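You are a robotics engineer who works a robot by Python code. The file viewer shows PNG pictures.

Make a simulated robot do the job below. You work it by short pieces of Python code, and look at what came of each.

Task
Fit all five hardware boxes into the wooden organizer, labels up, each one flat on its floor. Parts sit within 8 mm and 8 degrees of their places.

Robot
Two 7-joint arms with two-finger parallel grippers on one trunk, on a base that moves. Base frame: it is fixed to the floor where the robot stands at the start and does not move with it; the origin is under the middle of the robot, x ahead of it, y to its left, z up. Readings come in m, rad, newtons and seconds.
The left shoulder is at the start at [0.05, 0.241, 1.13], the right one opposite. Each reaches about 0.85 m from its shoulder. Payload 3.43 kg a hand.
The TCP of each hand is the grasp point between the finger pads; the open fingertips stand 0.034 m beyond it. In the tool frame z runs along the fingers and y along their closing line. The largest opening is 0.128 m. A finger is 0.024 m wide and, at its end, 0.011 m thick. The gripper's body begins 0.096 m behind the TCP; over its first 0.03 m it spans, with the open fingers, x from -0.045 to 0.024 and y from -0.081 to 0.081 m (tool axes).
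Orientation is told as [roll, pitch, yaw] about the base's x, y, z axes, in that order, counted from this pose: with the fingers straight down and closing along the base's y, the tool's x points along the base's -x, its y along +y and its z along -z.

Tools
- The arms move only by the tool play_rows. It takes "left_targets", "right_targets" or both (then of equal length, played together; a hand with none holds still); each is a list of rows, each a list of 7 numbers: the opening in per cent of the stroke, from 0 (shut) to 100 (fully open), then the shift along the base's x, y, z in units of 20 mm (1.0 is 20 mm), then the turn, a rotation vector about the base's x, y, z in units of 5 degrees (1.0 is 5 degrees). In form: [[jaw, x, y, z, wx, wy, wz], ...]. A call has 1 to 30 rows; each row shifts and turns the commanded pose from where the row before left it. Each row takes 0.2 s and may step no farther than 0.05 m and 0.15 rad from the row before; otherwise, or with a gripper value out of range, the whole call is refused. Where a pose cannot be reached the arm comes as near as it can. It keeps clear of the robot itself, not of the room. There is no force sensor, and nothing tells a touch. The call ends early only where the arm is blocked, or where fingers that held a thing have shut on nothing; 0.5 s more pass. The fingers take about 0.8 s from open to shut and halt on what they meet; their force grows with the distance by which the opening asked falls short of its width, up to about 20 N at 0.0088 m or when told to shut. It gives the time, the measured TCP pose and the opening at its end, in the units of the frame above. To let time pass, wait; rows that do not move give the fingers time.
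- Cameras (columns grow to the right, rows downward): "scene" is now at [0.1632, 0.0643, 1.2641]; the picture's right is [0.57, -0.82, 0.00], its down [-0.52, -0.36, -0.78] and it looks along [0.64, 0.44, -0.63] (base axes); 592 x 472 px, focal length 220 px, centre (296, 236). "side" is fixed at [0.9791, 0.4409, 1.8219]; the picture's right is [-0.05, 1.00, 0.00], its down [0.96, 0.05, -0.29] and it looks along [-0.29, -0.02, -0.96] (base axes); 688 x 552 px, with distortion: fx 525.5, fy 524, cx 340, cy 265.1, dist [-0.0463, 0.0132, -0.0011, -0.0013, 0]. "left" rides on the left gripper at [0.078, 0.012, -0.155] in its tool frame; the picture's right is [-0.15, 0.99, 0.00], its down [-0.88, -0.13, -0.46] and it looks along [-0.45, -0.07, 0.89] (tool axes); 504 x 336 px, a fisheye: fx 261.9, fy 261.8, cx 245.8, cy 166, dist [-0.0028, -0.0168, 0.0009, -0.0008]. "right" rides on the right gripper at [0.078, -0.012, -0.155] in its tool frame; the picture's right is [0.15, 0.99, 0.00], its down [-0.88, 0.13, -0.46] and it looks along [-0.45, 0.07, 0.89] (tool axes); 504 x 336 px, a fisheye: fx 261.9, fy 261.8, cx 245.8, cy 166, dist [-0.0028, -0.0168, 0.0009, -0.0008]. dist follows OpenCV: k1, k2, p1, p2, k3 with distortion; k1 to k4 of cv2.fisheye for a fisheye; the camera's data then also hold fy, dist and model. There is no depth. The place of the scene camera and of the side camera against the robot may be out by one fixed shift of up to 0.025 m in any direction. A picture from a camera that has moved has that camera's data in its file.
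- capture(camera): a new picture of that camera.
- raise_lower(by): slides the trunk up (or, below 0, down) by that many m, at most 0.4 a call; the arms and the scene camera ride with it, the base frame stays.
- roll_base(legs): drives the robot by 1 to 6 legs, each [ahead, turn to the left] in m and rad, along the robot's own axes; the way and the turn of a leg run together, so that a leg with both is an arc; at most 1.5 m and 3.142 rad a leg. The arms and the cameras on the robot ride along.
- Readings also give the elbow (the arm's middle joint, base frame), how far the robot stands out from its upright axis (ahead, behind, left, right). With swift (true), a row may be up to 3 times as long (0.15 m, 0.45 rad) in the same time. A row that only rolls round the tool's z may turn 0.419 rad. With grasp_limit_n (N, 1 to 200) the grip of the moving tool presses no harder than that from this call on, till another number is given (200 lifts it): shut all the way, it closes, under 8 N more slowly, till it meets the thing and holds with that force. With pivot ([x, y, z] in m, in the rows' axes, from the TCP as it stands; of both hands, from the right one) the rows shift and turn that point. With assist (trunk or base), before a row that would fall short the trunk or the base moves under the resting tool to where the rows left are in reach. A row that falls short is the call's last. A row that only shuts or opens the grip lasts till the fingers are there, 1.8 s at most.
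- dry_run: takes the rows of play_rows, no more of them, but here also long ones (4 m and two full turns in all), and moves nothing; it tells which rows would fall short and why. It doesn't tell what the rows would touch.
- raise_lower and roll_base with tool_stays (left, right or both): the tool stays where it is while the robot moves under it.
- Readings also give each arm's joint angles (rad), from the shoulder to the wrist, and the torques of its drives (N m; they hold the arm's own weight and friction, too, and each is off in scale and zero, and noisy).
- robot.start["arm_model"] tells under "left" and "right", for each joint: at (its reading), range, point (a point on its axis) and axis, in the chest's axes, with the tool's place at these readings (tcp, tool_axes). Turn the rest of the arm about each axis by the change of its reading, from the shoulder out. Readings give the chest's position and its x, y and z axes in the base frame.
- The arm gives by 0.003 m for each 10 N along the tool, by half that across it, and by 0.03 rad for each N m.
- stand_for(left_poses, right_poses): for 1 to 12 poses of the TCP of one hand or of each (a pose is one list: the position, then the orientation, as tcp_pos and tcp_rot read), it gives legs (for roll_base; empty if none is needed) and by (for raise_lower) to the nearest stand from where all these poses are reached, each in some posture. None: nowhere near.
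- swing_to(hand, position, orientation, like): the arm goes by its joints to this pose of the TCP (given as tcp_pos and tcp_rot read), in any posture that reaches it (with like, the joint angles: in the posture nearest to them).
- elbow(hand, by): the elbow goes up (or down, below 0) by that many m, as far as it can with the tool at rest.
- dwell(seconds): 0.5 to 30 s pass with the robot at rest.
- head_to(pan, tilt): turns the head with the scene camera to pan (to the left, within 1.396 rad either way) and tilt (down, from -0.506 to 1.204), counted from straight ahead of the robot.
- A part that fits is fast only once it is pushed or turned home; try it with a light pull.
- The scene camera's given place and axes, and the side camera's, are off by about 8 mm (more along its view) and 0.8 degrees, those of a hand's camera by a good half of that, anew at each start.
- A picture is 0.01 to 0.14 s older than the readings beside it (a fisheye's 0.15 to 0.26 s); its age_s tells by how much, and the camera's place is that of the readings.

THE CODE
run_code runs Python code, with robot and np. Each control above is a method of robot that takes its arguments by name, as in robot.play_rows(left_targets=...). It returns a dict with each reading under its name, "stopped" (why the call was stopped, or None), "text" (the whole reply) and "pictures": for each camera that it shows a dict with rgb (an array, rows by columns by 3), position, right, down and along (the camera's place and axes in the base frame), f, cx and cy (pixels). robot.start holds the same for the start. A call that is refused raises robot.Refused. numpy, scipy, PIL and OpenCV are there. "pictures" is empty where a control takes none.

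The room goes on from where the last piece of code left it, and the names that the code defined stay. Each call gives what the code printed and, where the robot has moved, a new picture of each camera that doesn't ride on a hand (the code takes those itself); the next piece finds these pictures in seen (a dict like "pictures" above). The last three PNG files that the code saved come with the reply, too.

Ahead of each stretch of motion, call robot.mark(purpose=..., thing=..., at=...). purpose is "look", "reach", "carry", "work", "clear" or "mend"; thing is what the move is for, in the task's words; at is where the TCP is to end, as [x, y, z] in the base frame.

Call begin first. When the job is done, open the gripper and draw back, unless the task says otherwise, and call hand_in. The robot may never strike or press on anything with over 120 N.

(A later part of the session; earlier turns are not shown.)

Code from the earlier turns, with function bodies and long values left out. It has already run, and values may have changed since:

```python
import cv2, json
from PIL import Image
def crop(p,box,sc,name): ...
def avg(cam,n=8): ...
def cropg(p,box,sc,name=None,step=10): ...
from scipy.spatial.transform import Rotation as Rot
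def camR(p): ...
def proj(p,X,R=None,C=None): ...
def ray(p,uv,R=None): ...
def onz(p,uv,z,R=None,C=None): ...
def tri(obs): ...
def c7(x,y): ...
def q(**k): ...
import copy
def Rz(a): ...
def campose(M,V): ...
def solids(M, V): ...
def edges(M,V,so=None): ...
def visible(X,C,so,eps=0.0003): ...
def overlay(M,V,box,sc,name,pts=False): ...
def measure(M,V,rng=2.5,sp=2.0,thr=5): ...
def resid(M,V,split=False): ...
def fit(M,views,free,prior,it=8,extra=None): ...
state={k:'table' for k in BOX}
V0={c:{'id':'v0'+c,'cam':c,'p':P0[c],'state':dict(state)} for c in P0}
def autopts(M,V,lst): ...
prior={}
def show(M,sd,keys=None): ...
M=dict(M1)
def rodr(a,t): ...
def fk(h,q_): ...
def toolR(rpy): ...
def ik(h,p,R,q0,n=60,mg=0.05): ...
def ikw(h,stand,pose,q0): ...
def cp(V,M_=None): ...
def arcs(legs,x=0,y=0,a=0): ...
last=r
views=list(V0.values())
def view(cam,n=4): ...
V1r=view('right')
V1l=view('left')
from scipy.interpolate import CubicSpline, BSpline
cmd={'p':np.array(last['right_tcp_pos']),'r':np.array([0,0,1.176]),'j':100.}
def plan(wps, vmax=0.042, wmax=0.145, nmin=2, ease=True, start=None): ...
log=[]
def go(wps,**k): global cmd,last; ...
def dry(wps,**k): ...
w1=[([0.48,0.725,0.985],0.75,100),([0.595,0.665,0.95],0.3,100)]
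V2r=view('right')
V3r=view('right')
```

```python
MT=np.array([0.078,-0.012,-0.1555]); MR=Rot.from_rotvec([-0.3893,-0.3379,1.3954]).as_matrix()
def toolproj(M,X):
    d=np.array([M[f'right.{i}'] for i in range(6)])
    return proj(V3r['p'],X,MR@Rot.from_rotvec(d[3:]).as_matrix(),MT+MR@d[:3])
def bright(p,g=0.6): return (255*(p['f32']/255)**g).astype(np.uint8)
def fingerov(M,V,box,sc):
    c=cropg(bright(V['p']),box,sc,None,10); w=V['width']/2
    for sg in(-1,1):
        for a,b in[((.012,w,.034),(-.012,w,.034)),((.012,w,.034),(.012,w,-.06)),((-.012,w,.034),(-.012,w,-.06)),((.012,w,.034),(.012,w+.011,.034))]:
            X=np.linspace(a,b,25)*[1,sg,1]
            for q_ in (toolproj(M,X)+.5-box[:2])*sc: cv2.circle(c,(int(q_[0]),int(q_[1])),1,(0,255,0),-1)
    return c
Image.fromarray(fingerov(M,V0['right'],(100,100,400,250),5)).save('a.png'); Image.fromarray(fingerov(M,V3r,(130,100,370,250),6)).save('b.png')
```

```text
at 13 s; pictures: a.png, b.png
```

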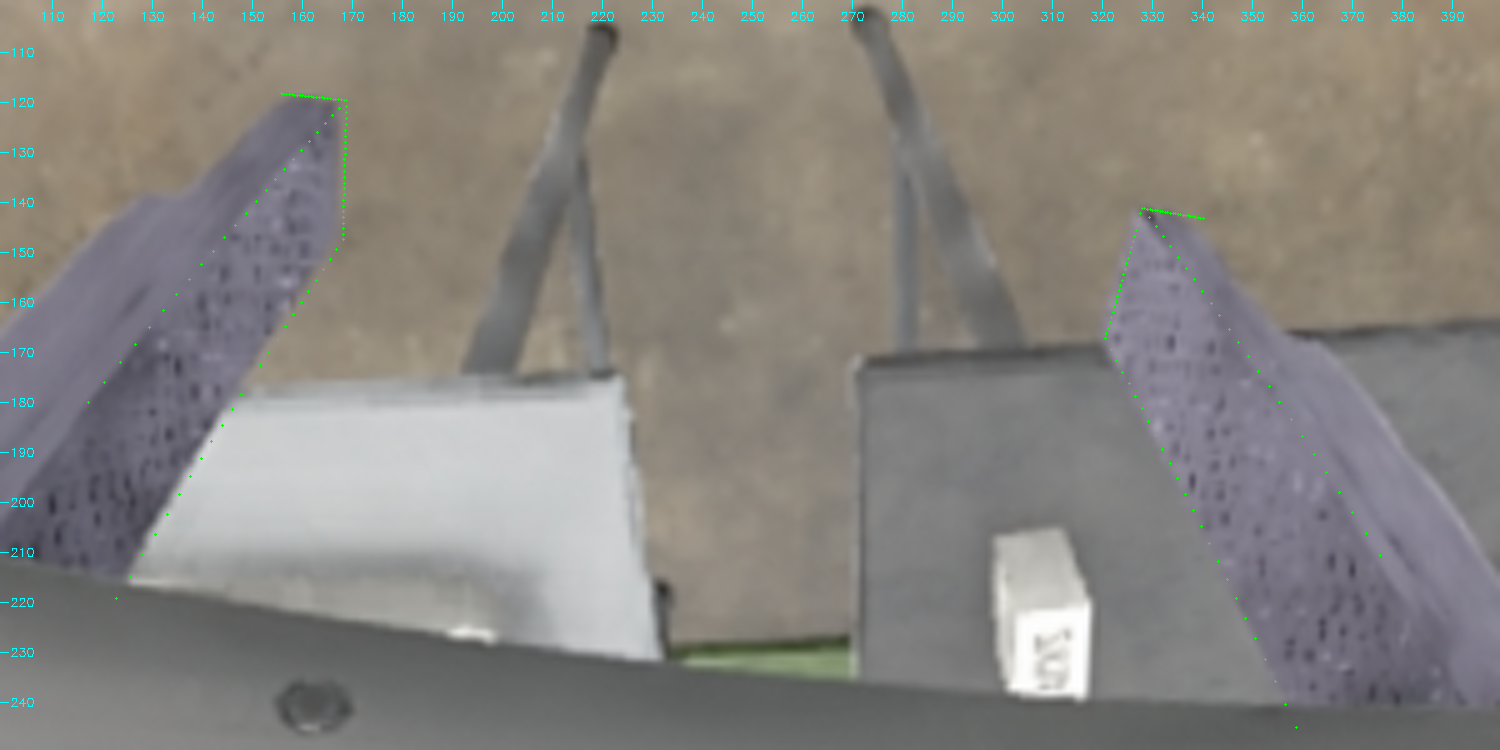

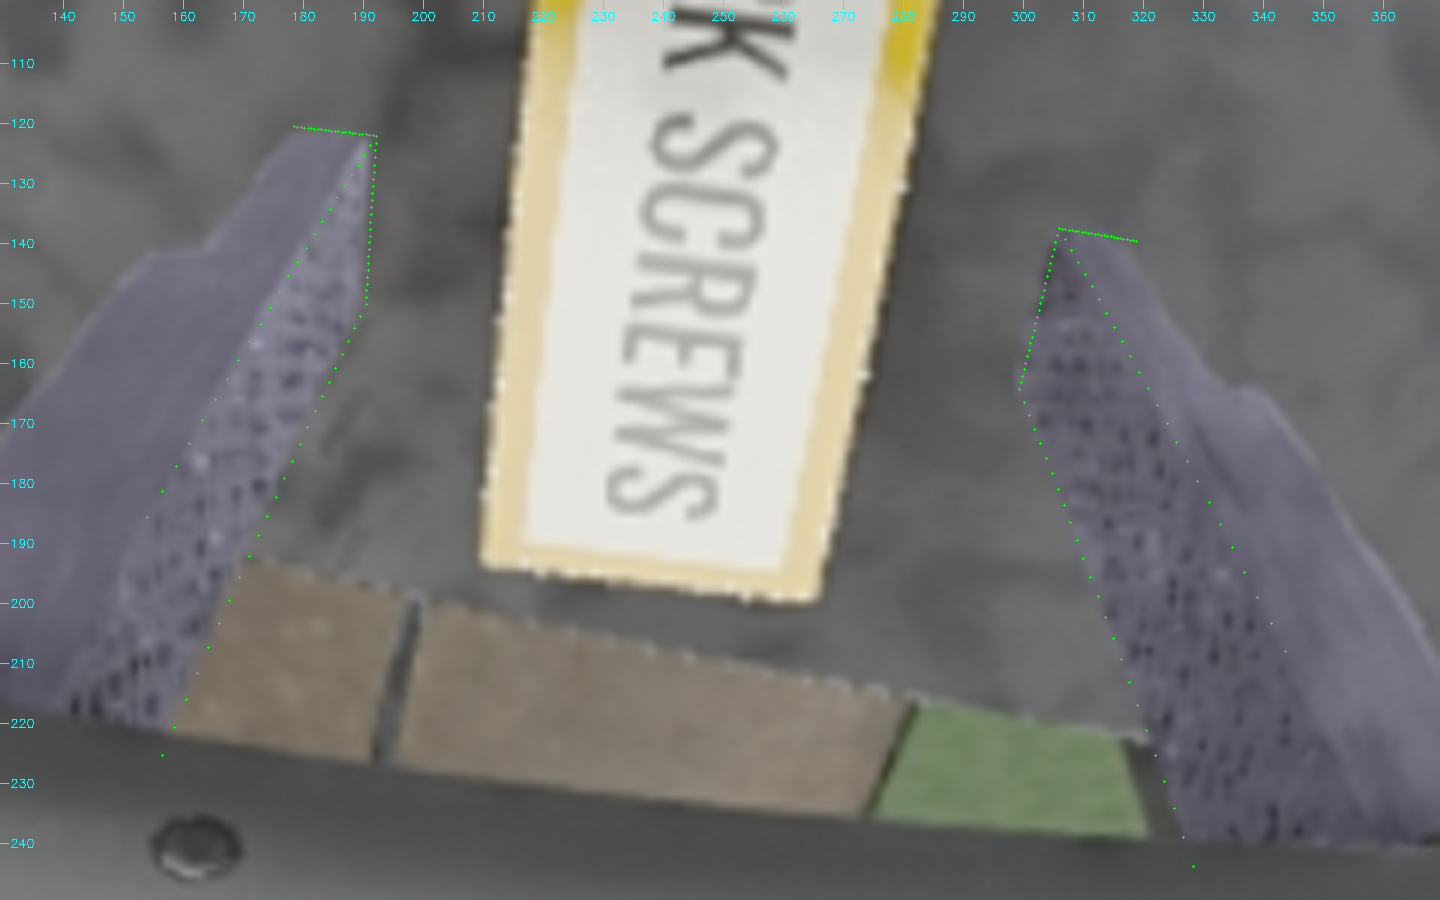

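```python
def gmask(M,V):
    m=np.zeros((336,504),np.uint8); w=V['width']/2
    cv2.fillPoly(m,[np.array([(0,336),(15,280),(50,248),(38,232),(50,208),(62,197),(90,205),(160,219),(240,231),(320,237),(418,236),(433,252),(442,285),(470,320),(470,336)])],1)
    for sg in(-1,1):
        for z0,z1,t,xx in[(0.008,0.034,0.012,0.0125),(-0.07,0.008,0.02,0.014)]:
            X=np.array([[x,sg*y,z] for x in(-xx,xx) for y in(w,w+t) for z in(z0,z1)])
            cv2.fillConvexPoly(m,cv2.convexHull(np.round(toolproj(M,X)).astype(np.int32)),1)
    m=cv2.dilate(m,np.ones((7,7),np.uint8)); yy,xx=np.mgrid[:336,:504]; m[np.hypot(xx-246,yy-166)>268]=1
    return m
def polymask(V,polys):
    m=np.zeros(V['p']['rgb'].shape[:2],np.uint8)
    for p_ in polys: cv2.fillPoly(m,[np.array(p_,np.int32)],1)
    V['mask']=m
V3c=view('scene')
polymask(V3c,[[(95,472),(180,385),(258,312),(295,277),(335,240),(385,205),(420,180),(592,150),(592,472)]])
polymask(V0['scene'],[[(200,160),(232,160),(240,236),(222,243),(208,200)],[(352,250),(345,290),(345,320),(400,320),(400,220),(362,223)]])
polymask(V0['left'],[[(318,120),(370,140),(440,220),(504,336),(0,336),(0,250),(150,243),(360,220),(318,150)]])
polymask(V1l,[[(0,185),(30,168),(46,172),(46,195),(0,245)]])
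M['fw']=0.; prior['fw']=(0,0.0005)
FP=[(0.128,[(167.5,120.2),(166.5,147.5),(327.5,141.5),(320,167)]),(0.0901,[(191,122.3),(189.3,150),(306,137.5),(299,164)])]
NC={'yellow':(5,2),'green':(4,2),'blue':(5,1),'red':(3,1),'white':(2,1)}
M.update({'cell':0.030,'gap':0.001,'HH':0.046})
def extra(M):
    r=[]
    for w,uv in FP:
        w=w/2+M['fw']; r+=list(((toolproj(M,np.array([[.012,-w,.034],[-.012,-w,.034],[.012,w,.034],[-.012,w,.034]]))-uv)/0.7).ravel())
    for k,(a,b) in NC.items():
        r+=[(M[k+'.L']-a*M['cell']+M['gap'])/0.0004,(M[k+'.W']-b*M['cell']+M['gap'])/0.0004,(M[k+'.H']-M['HH'])/0.0005]
    return r
def addview(V):
    if V['cam']=='right':
        V['mask']=gmask(M,V)
        if not V.get('fused'):
            # fuse the two noisy readings of the same pose
            Rc=camR(V['p'])@MR.T; tc=V['p']['position']-Rc@MT
            V['R']=Rot.from_matrix([Rc,V['R']]).mean().as_matrix(); V['tcp']=(tc+V['tcp'])/2
            V['p']=dict(V['p']); V['p']['position']=V['tcp']+V['R']@MT; V['p']['right'],V['p']['down'],V['p']['along']=(V['R']@MR).T; V['fused']=True
    if V['cam']!='side':
        for i in range(6): M.setdefault(f"{V['id']}.{i}",0.); prior[f"{V['id']}.{i}"]=(0,0.0005 if i<3 else 0.0015)
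    if not any(V is v for v in views): views.append(V)
for V in list(V0.values())+[V1r,V1l,V2r,V3r,V3c]: addview(V)
for V in V0.values(): V['ps']=1.2
import time; t0=time.time()
for rng in(4,2.5,1.5):
    for V in views: measure(M,V,rng=min(rng,1.5) if V['id'].startswith('v0') else rng)
    M,sd,c_=fit(M,views,list(M),prior,it=4,extra=extra); print(c_,time.time()-t0)
show(M,sd)
overlay(M,V2r,(20,10,370,230),4,'a.png',True); overlay(M,V3r,(0,0,504,230),3,'b.png',True); overlay(M,V0['side'],(200,165,550,490),4,'c.png',True);
```

```text
621.568984597688 3.4305880069732666
377.6912873238868 6.783363342285156
352.49902284667047 10.104743957519531
zt zt=757.7±1.2
white x=605.3±0.5 y=182.1±0.4 a=279.3±6.7 L=58.2±0.3 W=28.1±0.2 H=48.8±0.4
red x=589.7±0.4 y=432.2±0.4 a=2206.7±5.4 L=87.8±0.3 W=27.8±0.3 H=48.5±0.4
yellow x=911.4±0.5 y=299.0±0.6 a=1875.0±3.7 L=147.9±0.6 W=58.1±0.3 H=49.1±0.4
green x=1044.6±0.8 y=504.5±0.7 a=1628.7±5.3 L=117.9±0.5 W=57.7±0.3 H=48.6±0.4
blue x=872.9±0.8 y=650.4±0.6 a=73.4±5.2 L=148.0±0.6 W=27.7±0.4 H=48.5±0.5
o x=594.2±0.5 y=669.6±0.5 a=198.0±1.8 V=151.7±0.4 U=182.4±0.4 t=17.3±0.2 h=43.1±0.4 f=20.3±0.5 p=28.0±0.2 ph=43.2±0.5
p1 v=-30.1±0.2 u=-45.3±0.3
p2 v=59.8±0.4 u=75.1±0.3
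side 0=-0.4±3.2 1=6.0±4.3 2=-2.2±1.3 3=-2.7±3.9 4=-5.0±2.9 5=2.8±1.2
scene 0=4.4±1.5 1=-3.5±1.5 2=0.3±1.2 3=1.9±2.2 4=8.2±2.3 5=-6.4±1.7
left 0=3.1±1.3 1=-3.3±1.9 2=-0.8±1.2 3=-1.8±3.7 4=0.7±1.9 5=-1.2±1.5
right 0=-0.2±0.3 1=1.0±0.4 2=-1.2±1.1 3=-1.7±1.8 4=-0.6±1.2 5=8.3±1.1
fw fw=0.3±0.3
cell cell=30.0±0.2
gap gap=2.1±0.4
HH HH=48.7±0.4
v0scene 0=-0.1±0.5 1=-0.2±0.5 2=-0.2±0.5 3=-1.3±1.3 4=0.6±1.2 5=-0.3±1.2
v0left 0=-0.1±0.5 1=-0.2±0.5 2=0.1±0.5 3=-1.1±1.3 4=-0.0±1.4 5=-0.1±1.4
v0right 0=0.0±0.5 1=0.1±0.4 2=0.0±0.5 3=-0.8±1.2 4=-0.4±1.4 5=0.7±1.1
v1 0=-0.3±0.4 1=-0.2±0.4 2=-0.2±0.5 3=-0.1±1.3 4=0.1±1.2 5=-1.6±1.2
v2 0=-0.2±0.5 1=0.1±0.5 2=-0.1±0.5 3=0.5±1.4 4=0.9±1.3 5=0.1±1.4
v4 0=0.7±0.4 1=-0.2±0.4 2=-0.4±0.4 3=1.7±1.2 4=0.7±1.3 5=0.6±1.1
v6 0=-0.3±0.4 1=0.3±0.4 2=0.6±0.4 3=-0.2±1.4 4=0.9±1.3 5=-0.4±1.1
v8 0=0.2±0.5 1=0.2±0.5 2=0.1±0.5 3=1.0±1.3 4=-1.0±1.2 5=0.1±1.2
at 13 s; pictures: a.png, b.png, c.png
```

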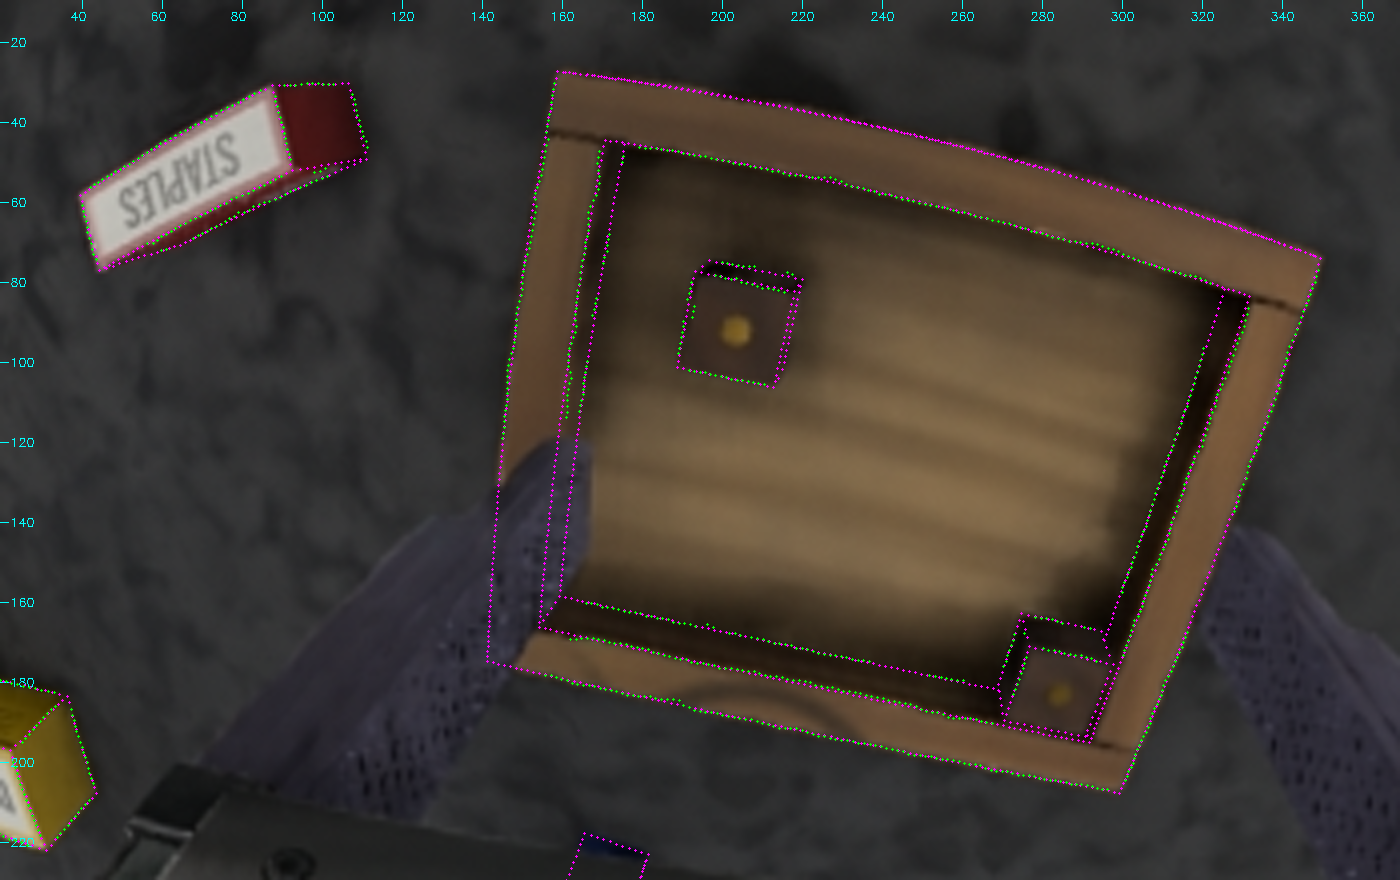

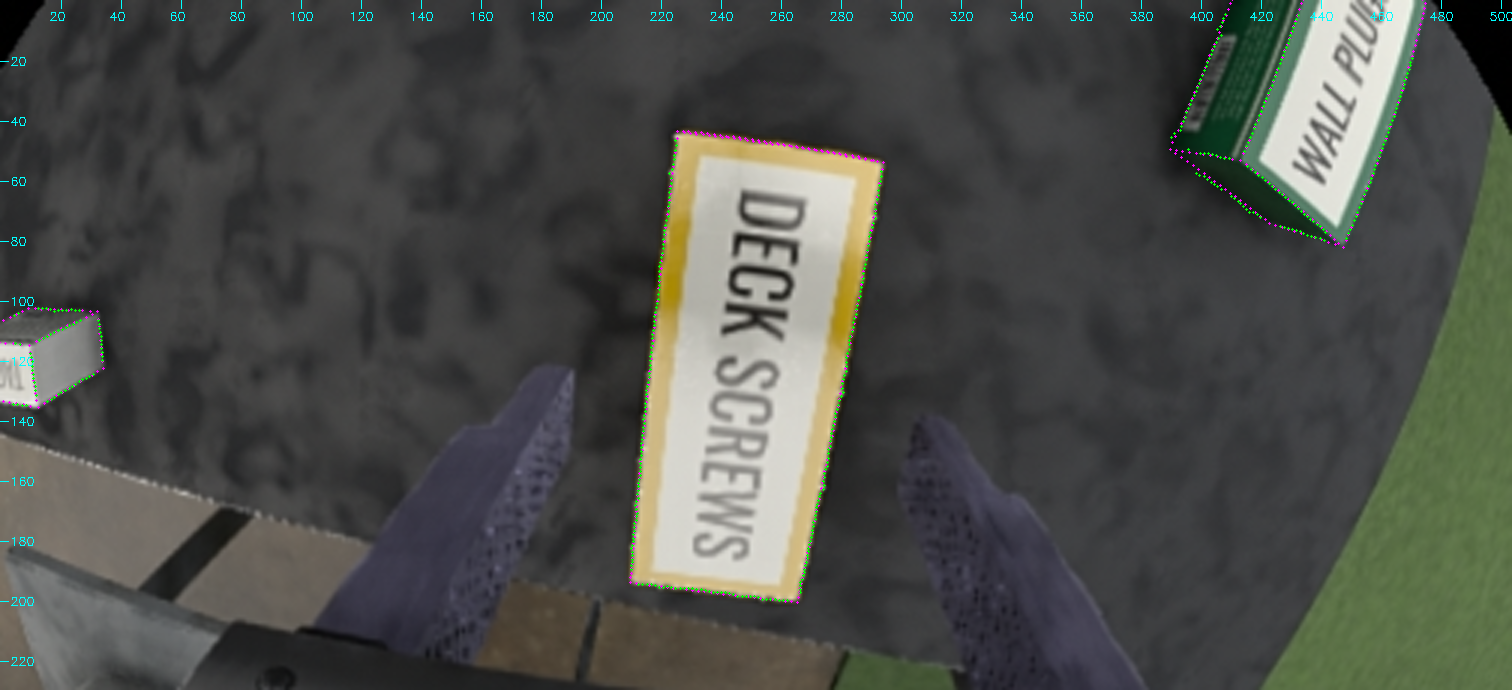

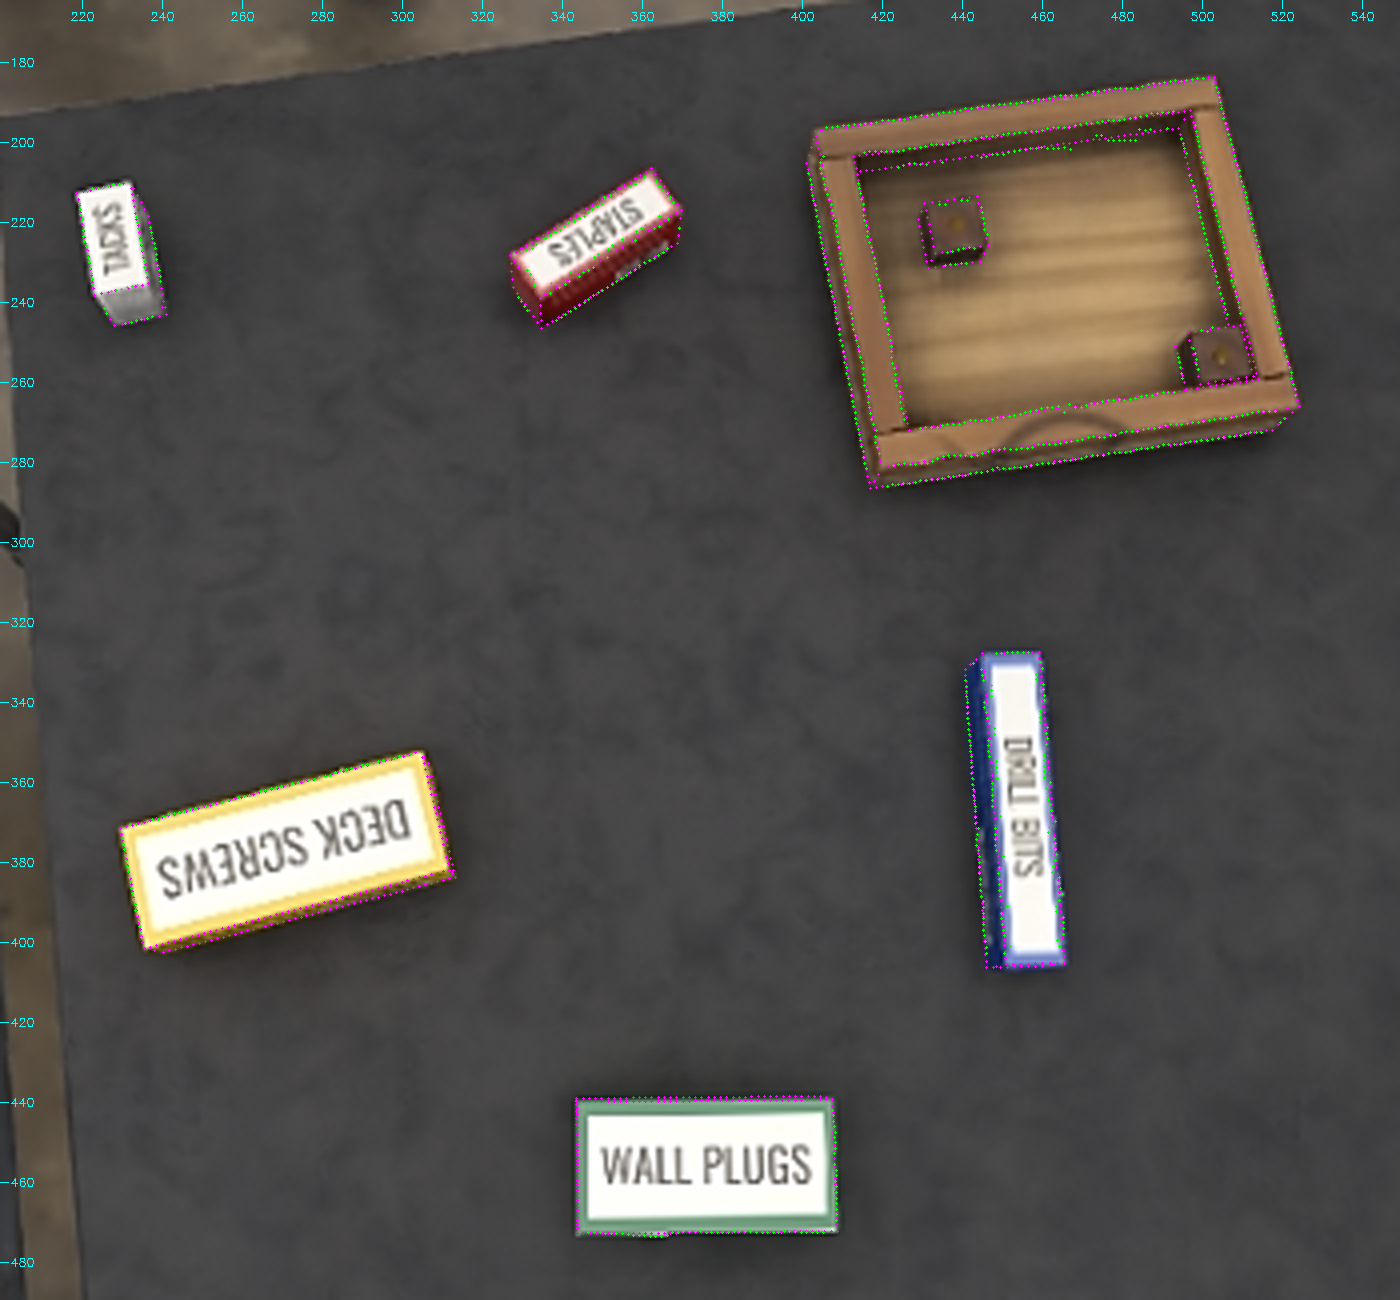

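```python
zg=M['zt']+M['HH']-0.020+0.034
pg=[M['yellow.x'],M['yellow.y'],zg]; ya=M['yellow.a']-np.pi
robot.mark(purpose='reach',thing='deck screws box',at=pg)
go([(pg,ya,70)],vmax=0.025)
def jaw(j,**kw):
    global last
    r=robot.play_rows(right_targets=[[j,0,0,0,0,0,0]],**kw); last=r; cmd['j']=j
    print('jaw',r['stopped'],r['time_s'],r['right_width'],(r['right_tcp_pos']-cmd['p'])*1000,r['right_tcp_rot'],r['right_joint torques'])
jaw(0)
def inhand(k,tag='hand'):
    c,R,h=solids(M,{'state':state,'id':'x'})[k]; T=toolR(last['right_tcp_rot'])
    g=np.r_[T.T@(c-last['right_tcp_pos']),Rot.from_matrix(T.T@R).as_euler('zyx')[::-1]]
    for i in range(6): M[f'{k}.{tag}.{i}']=g[i]; prior[f'{k}.{tag}.{i}']=(g[i],0.002 if i<3 else 0.02)
    state[k]=tag; print(g)
inhand('yellow')
V4r=view('right'); overlay(M,V4r,(130,0,380,250),4,'a.png');
```

```text
4 rows; stopped: None | t 13.8 pos [0.9114, 0.298, 0.8403] rot [0.065, -0.001, -1.272] w 0.0889
  err [-0.0311 -0.9678 19.9483] [ 0.0183 -0.0624 -0.0053] q [1.541, 2.138, -1.742, 1.735, -1.616, 1.319, -1.094] tau [-3.91, -3.34, -4.03, 0.95, 1.12, -0.29, 0.0] chest [0.2365, 0.3942, 1.1315]
jaw None 19.0 0.0337 [ 7.1689  4.2322 21.4483] [0.066, -0.001, -1.263] [-6.17, 0.97, -7.21, 1.94, 1.83, 3.49, 0.17]
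[-0.0018 -0.012   0.059  -3.0756 -0.001  -0.0036]
v9 mount [ 0.0786 -0.0123 -0.1561] [-0.3874 -0.3345  1.3965]
at 20 s; pictures: scene, side, a.png
```

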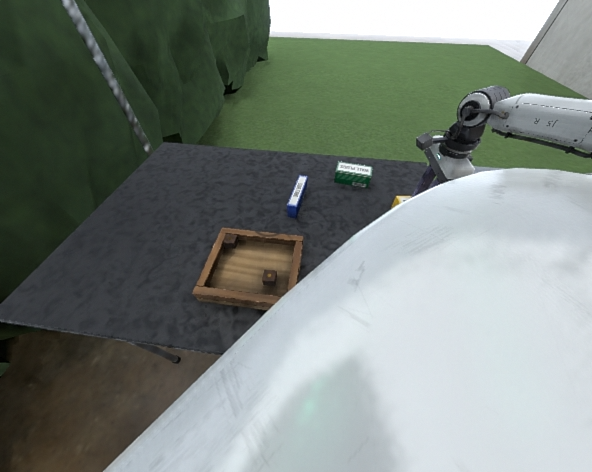

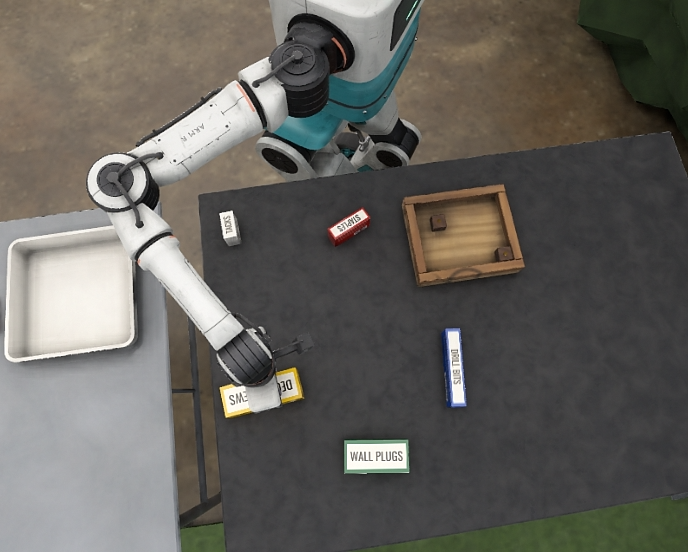

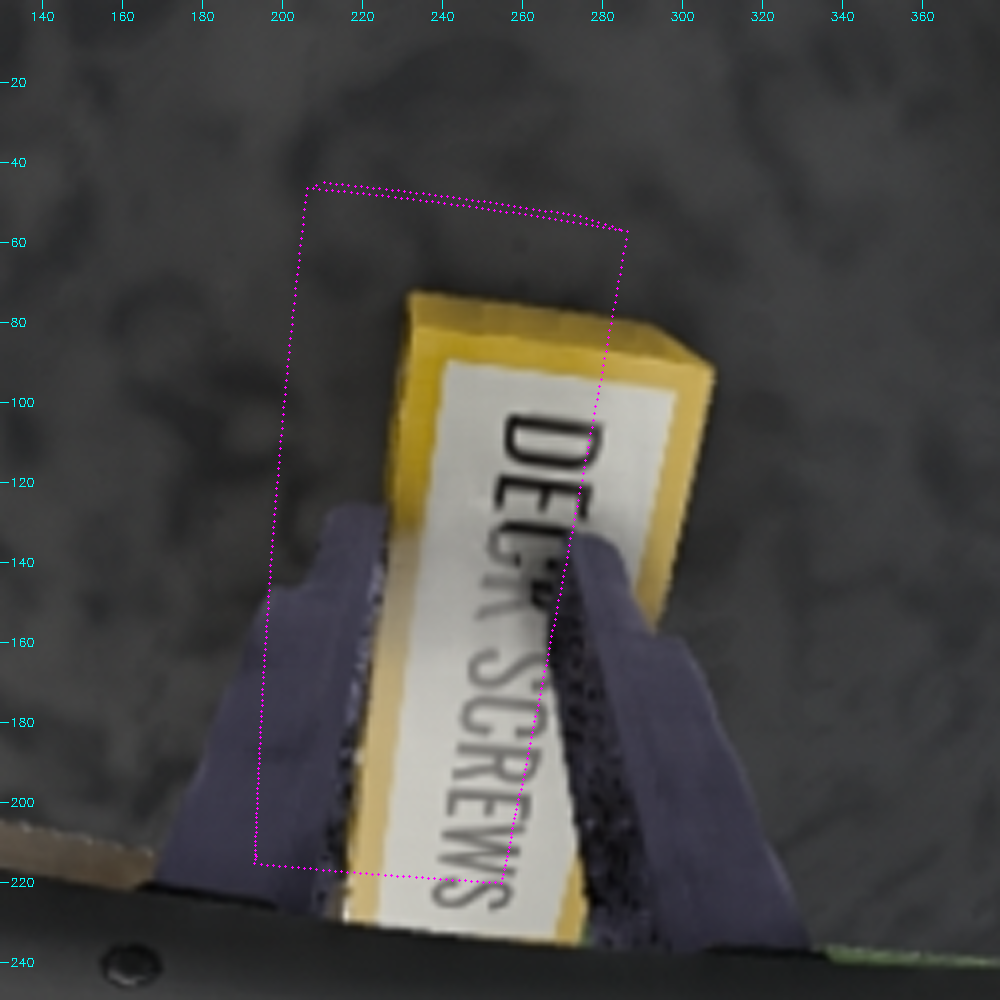

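```python
state['yellow']='table'
for i in range(6): M.pop(f'yellow.hand.{i}'); prior.pop(f'yellow.hand.{i}')
p_=cmd['p'].copy()
robot.mark(purpose='mend',thing='deck screws box',at=[p_[0],p_[1],0.87])
r=robot.play_rows(right_targets=[[27,0,0,0.9,0,0,0],[27,0,0,0.8,0,0,0],[50,0,0,0.5,0,0,0],[80,0,0,0.2,0,0,0]]); last=r
cmd['p']=p_+[0,0,0.048]; cmd['j']=80; print(cmd); print(r['text'])
V5r=view('right'); V5s=view('side'); overlay(M,V5r,(0,0,504,336),2,'a.png'); overlay(M,V5s,(200,165,550,490),3,'b.png');
```

```text
{'p': array([0.9114, 0.299 , 0.8684]), 'r': array([ 0.    ,  0.    , -1.2666]), 'j': 80}
time_s: 21.8
left_tcp_pos: [0.016, 0.8652, 1.0652]
left_tcp_rot: [0.002, 0.0, 1.174]
left_width: 0.1279
left_joint angles: [-0.033, 2.059, 0.298, 1.958, 2.117, -1.604, 0.48]
left_joint torques: [5.94, 7.09, 8.3, -3.48, -0.04, -0.02, -0.03]
left_elbow: [-0.2011, 0.6591, 1.2799]
right_tcp_pos: [0.9124, 0.2987, 0.8693]
right_tcp_rot: [0.003, 0.0, -1.266]
right_width: 0.1018
right_joint angles: [1.536, 2.122, -1.637, 1.707, -1.567, 1.471, -1.119]
right_joint torques: [-0.71, 1.19, 4.65, 0.12, 0.19, 0.04, 0.02]
right_elbow: [0.6772, 0.1083, 1.1353]
right joints allow a turn about the tool's z of: [4.014, -1.745]
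trunk travel left (down, up): [-0.301, 0.1]
robot x, y, heading: [0.2448, 0.3962, 1.174]
stands out: [0.394, 0.28, 0.585, 0.72]
chest position: [0.2406, 0.3952, 1.1301]
chest axes: [[0.3857, 0.9226, 0.0], [-0.9226, 0.3857, 0.0], [0.0, 0.0, 1.0]]
head pan, tilt: [-0.848, 0.899]
v10 mount [ 0.0775 -0.0132 -0.1566] [-0.3905 -0.3354  1.3941]
at 22 s; pictures: scene, side, a.png, b.png
```

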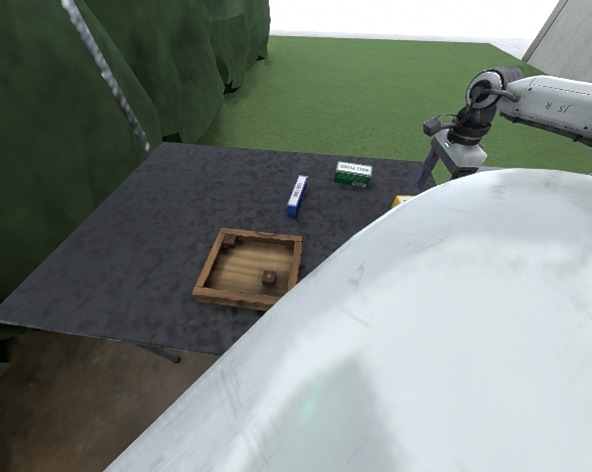

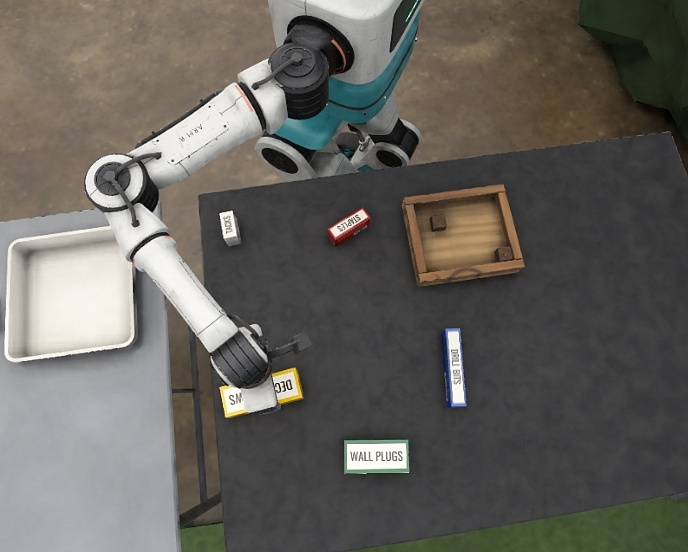

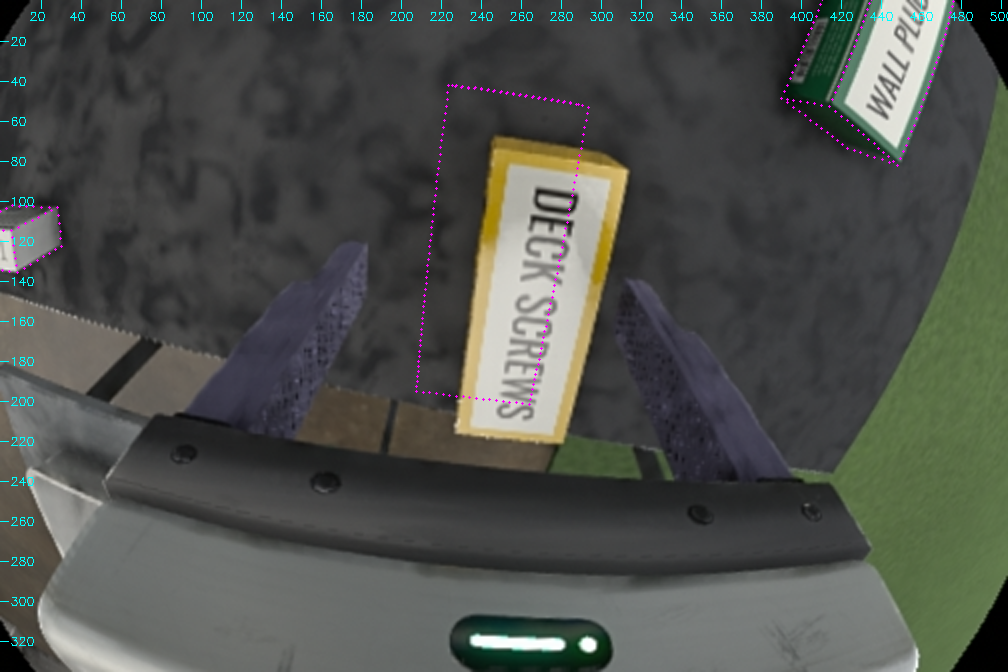

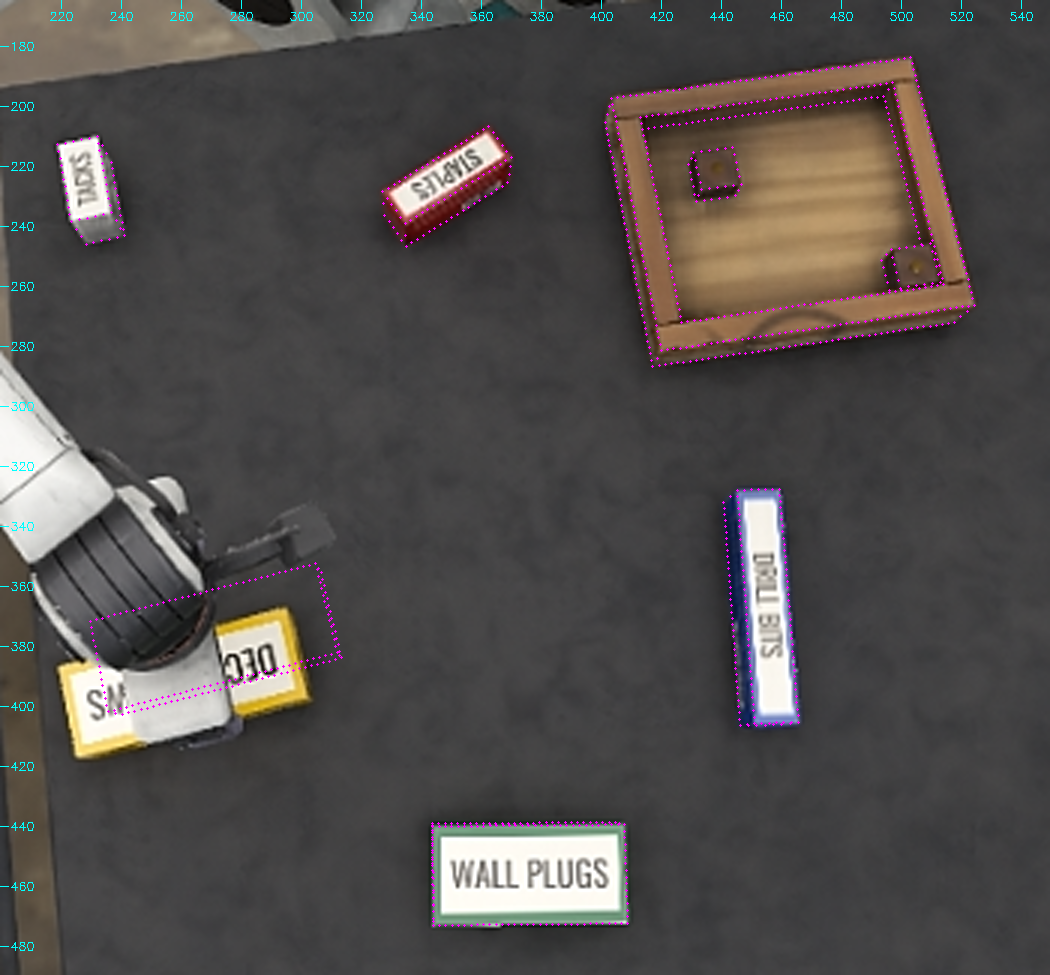

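```python
_solids=solids; _edges=edges
def remap(M,V):
    st=V['state']
    if not any(v.startswith('T') for v in st.values()): return M,V
    M=dict(M); st=dict(st)
    for k,v in list(st.items()):
        if v.startswith('T'):
            for a in 'xya': M[f'{k}.{a}']=M[f'{k}.{v}.{a}']
            st[k]='table'
    st.pop('o',None)
    return M,dict(V,state=st)
def solids(M,V): return _solids(*remap(M,V))
def edges(M,V,so=None): return _edges(*remap(M,V),so)
X=onz(cp(V5r),[(245,73),(313,83.5),(281,221),(226.5,216.5)],M['zt']+M['HH']); print(X,np.linalg.norm(X-np.roll(X,-1,0),axis=1))
e=X[0]+X[1]-X[2]-X[3]
M['yellow.T2.x'],M['yellow.T2.y']=X.mean(0)[:2]; M['yellow.T2.a']=np.arctan2(e[1],e[0]); state['yellow']='T2'; V5r['state']=dict(state)
def local(V,keys,rngs=(4,2.5,1.5),others=()):
    global M
    addview(V); fr=list(keys)+([f"{V['id']}.{i}" for i in range(6)] if V['cam']!='side' else [])
    for rng in rngs:
        measure(M,V,rng=rng); M,sd,c_=fit(M,[V]+list(others),fr,prior,it=5)
    show(M,sd); print('cost',round(c_,1),'edges',len(V['meas']))
local(V5r,['yellow.T2.'+a for a in 'xya'])
overlay(M,V5r,(130,30,400,250),4,'a.png',True);
```

```text
[[0.8883 0.3445 0.8064]
 [0.9444 0.3629 0.8064]
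 [0.9904 0.2216 0.8064]
 [0.934  0.2024 0.8064]] [0.059  0.1486 0.0595 0.1493]
yellow T2.x=940.3±0.3 T2.y=282.0±0.2 T2.a=1878.3±5.5
v10 0=0.3±0.3 1=-1.5±0.2 2=-0.7±0.2 3=-1.7±1.3 4=-0.2±1.1 5=-0.8±0.5
cost 29.1 edges 18
at 22 s; pictures: a.png
```

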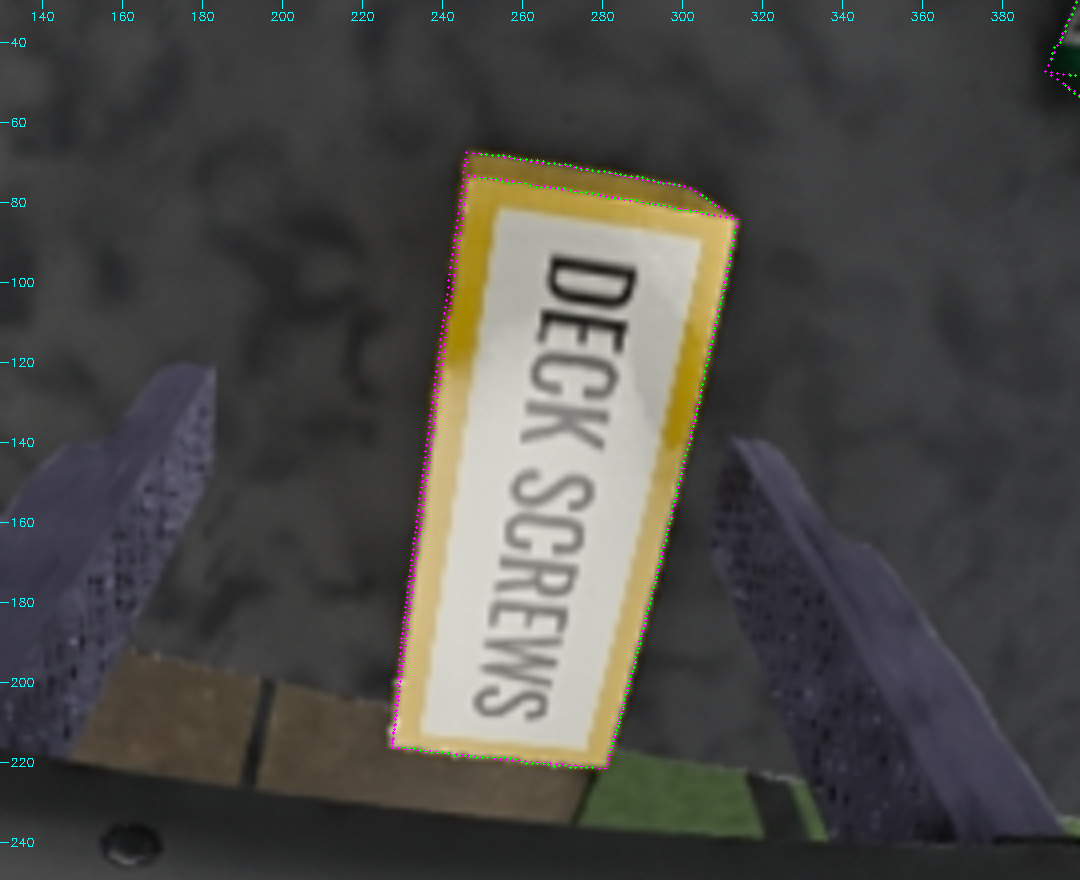

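```python
pg=[M['yellow.T2.x'],M['yellow.T2.y'],zg]; ya=M['yellow.T2.a']-np.pi
robot.mark(purpose='reach',thing='deck screws box',at=pg)
go([([pg[0],pg[1],0.862],ya,80),(pg,ya,80)],vmax=0.02)
V6r=view('right'); overlay(M,V6r,(130,0,380,250),4,'a.png');
```

```text
5 rows; stopped: None | t 23.3 pos [0.941, 0.2802, 0.8213] rot [0.002, 0.001, -1.266] w 0.1018
  err [ 0.664  -1.7574  0.9483] [ 0.0016 -0.0016 -0.0027] q [1.562, 2.054, -1.798, 1.529, -1.559, 1.335, -1.229] tau [-0.65, 0.87, 4.54, 0.34, 0.12, -0.01, 0.04] chest [0.2409, 0.396, 1.1304]
v12 mount [ 0.077  -0.01   -0.1546] [-0.3913 -0.3386  1.394 ]
at 23 s; pictures: scene, side, a.png
```

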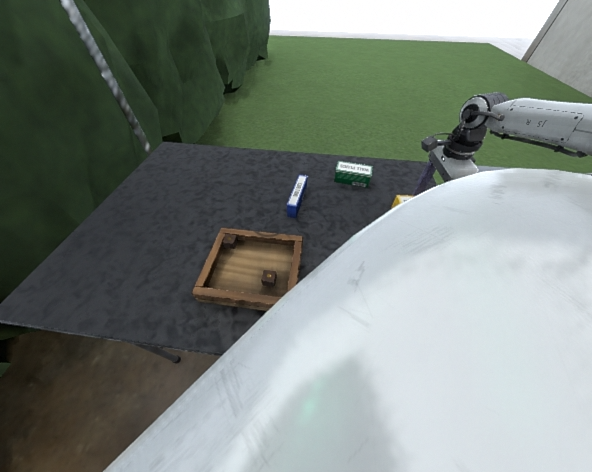

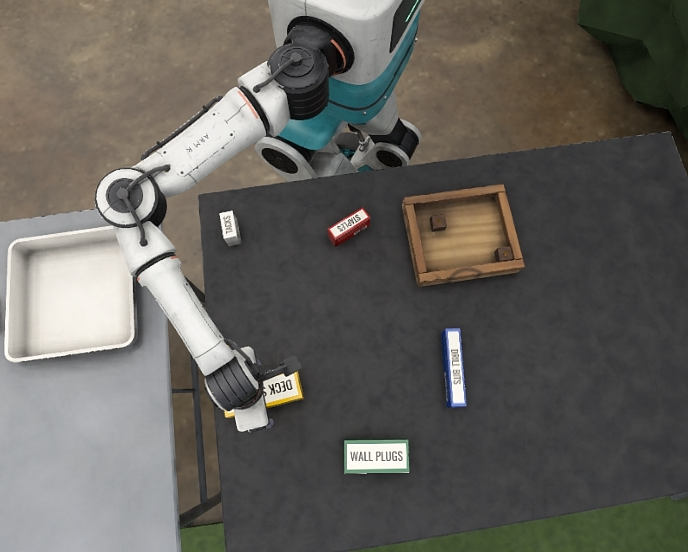

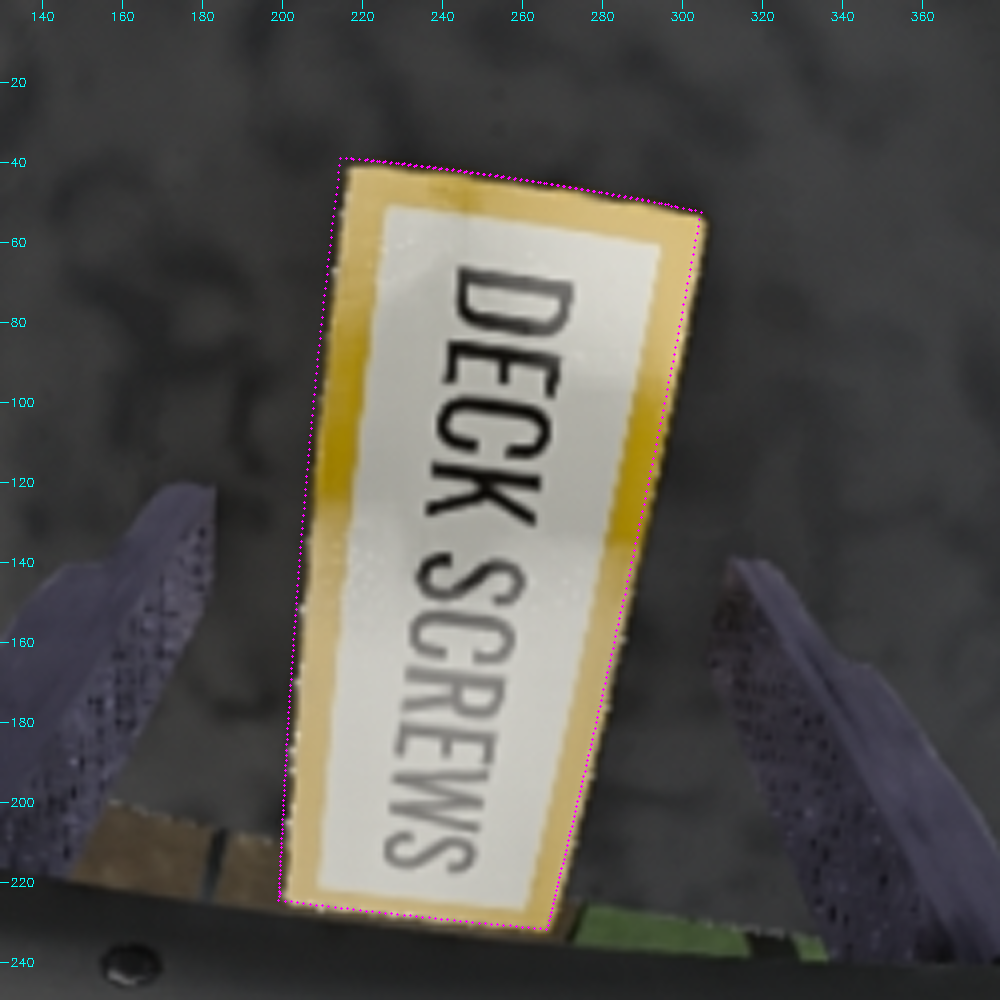

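```python
_addview=addview
def addview(V):
    _addview(V)
    if V['cam']!='side':
        for i in range(3): prior[f"{V['id']}.{i}"]=(0,0.0007)
for V in list(views): addview(V)
local(V6r,[])
jaw(0)
def inhand(k,tag='hand'):
    c,R,h=solids(M,{'state':state,'id':'x'})[k]; T=toolR(cmd['r'])
    if (T.T@R)[0,0]<-0.7 or (T.T@R)[1,0]<-0.7: R=R@Rz(np.pi)
    g=np.r_[T.T@(c-cmd['p']),Rot.from_matrix(T.T@R).as_euler('zyx')[::-1]]
    for i in range(6): M[f'{k}.{tag}.{i}']=g[i]; prior[f'{k}.{tag}.{i}']=(g[i],0.002 if i<3 else 0.01)
    state[k]=tag; print(g)
inhand('yellow')
V7r=view('right'); local(V7r,[f'yellow.hand.{i}' for i in range(6)]); overlay(M,V7r,(130,0,380,250),4,'a.png',True);
```

```text
v12 0=-0.2±0.2 1=-0.1±0.3 2=-0.2±0.4 3=-0.4±1.4 4=0.4±1.4 5=0.3±1.2
cost 16.4 edges 9
jaw None 24.6 0.0577 [ 0.364  -1.7574  1.2483] [0.002, 0.0, -1.264] [-0.64, 0.97, 4.45, 0.53, 0.13, -0.08, -0.02]
[ 0.      0.      0.0382  3.1416  0.     -0.    ]
v13 mount [ 0.077  -0.0098 -0.1546] [-0.3904 -0.3387  1.3958]
yellow hand.0=-0.0±2.0 hand.1=-0.2±0.3 hand.2=38.7±0.8 hand.3=3141.7±9.9 hand.4=0.6±8.7 hand.5=2.0±3.0
v13 0=-0.0±0.4 1=-0.5±0.3 2=-0.3±0.5 3=-0.2±1.4 4=0.2±1.4 5=-0.3±1.4
cost 14.1 edges 9
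at 25 s; pictures: scene, side, a.png
```

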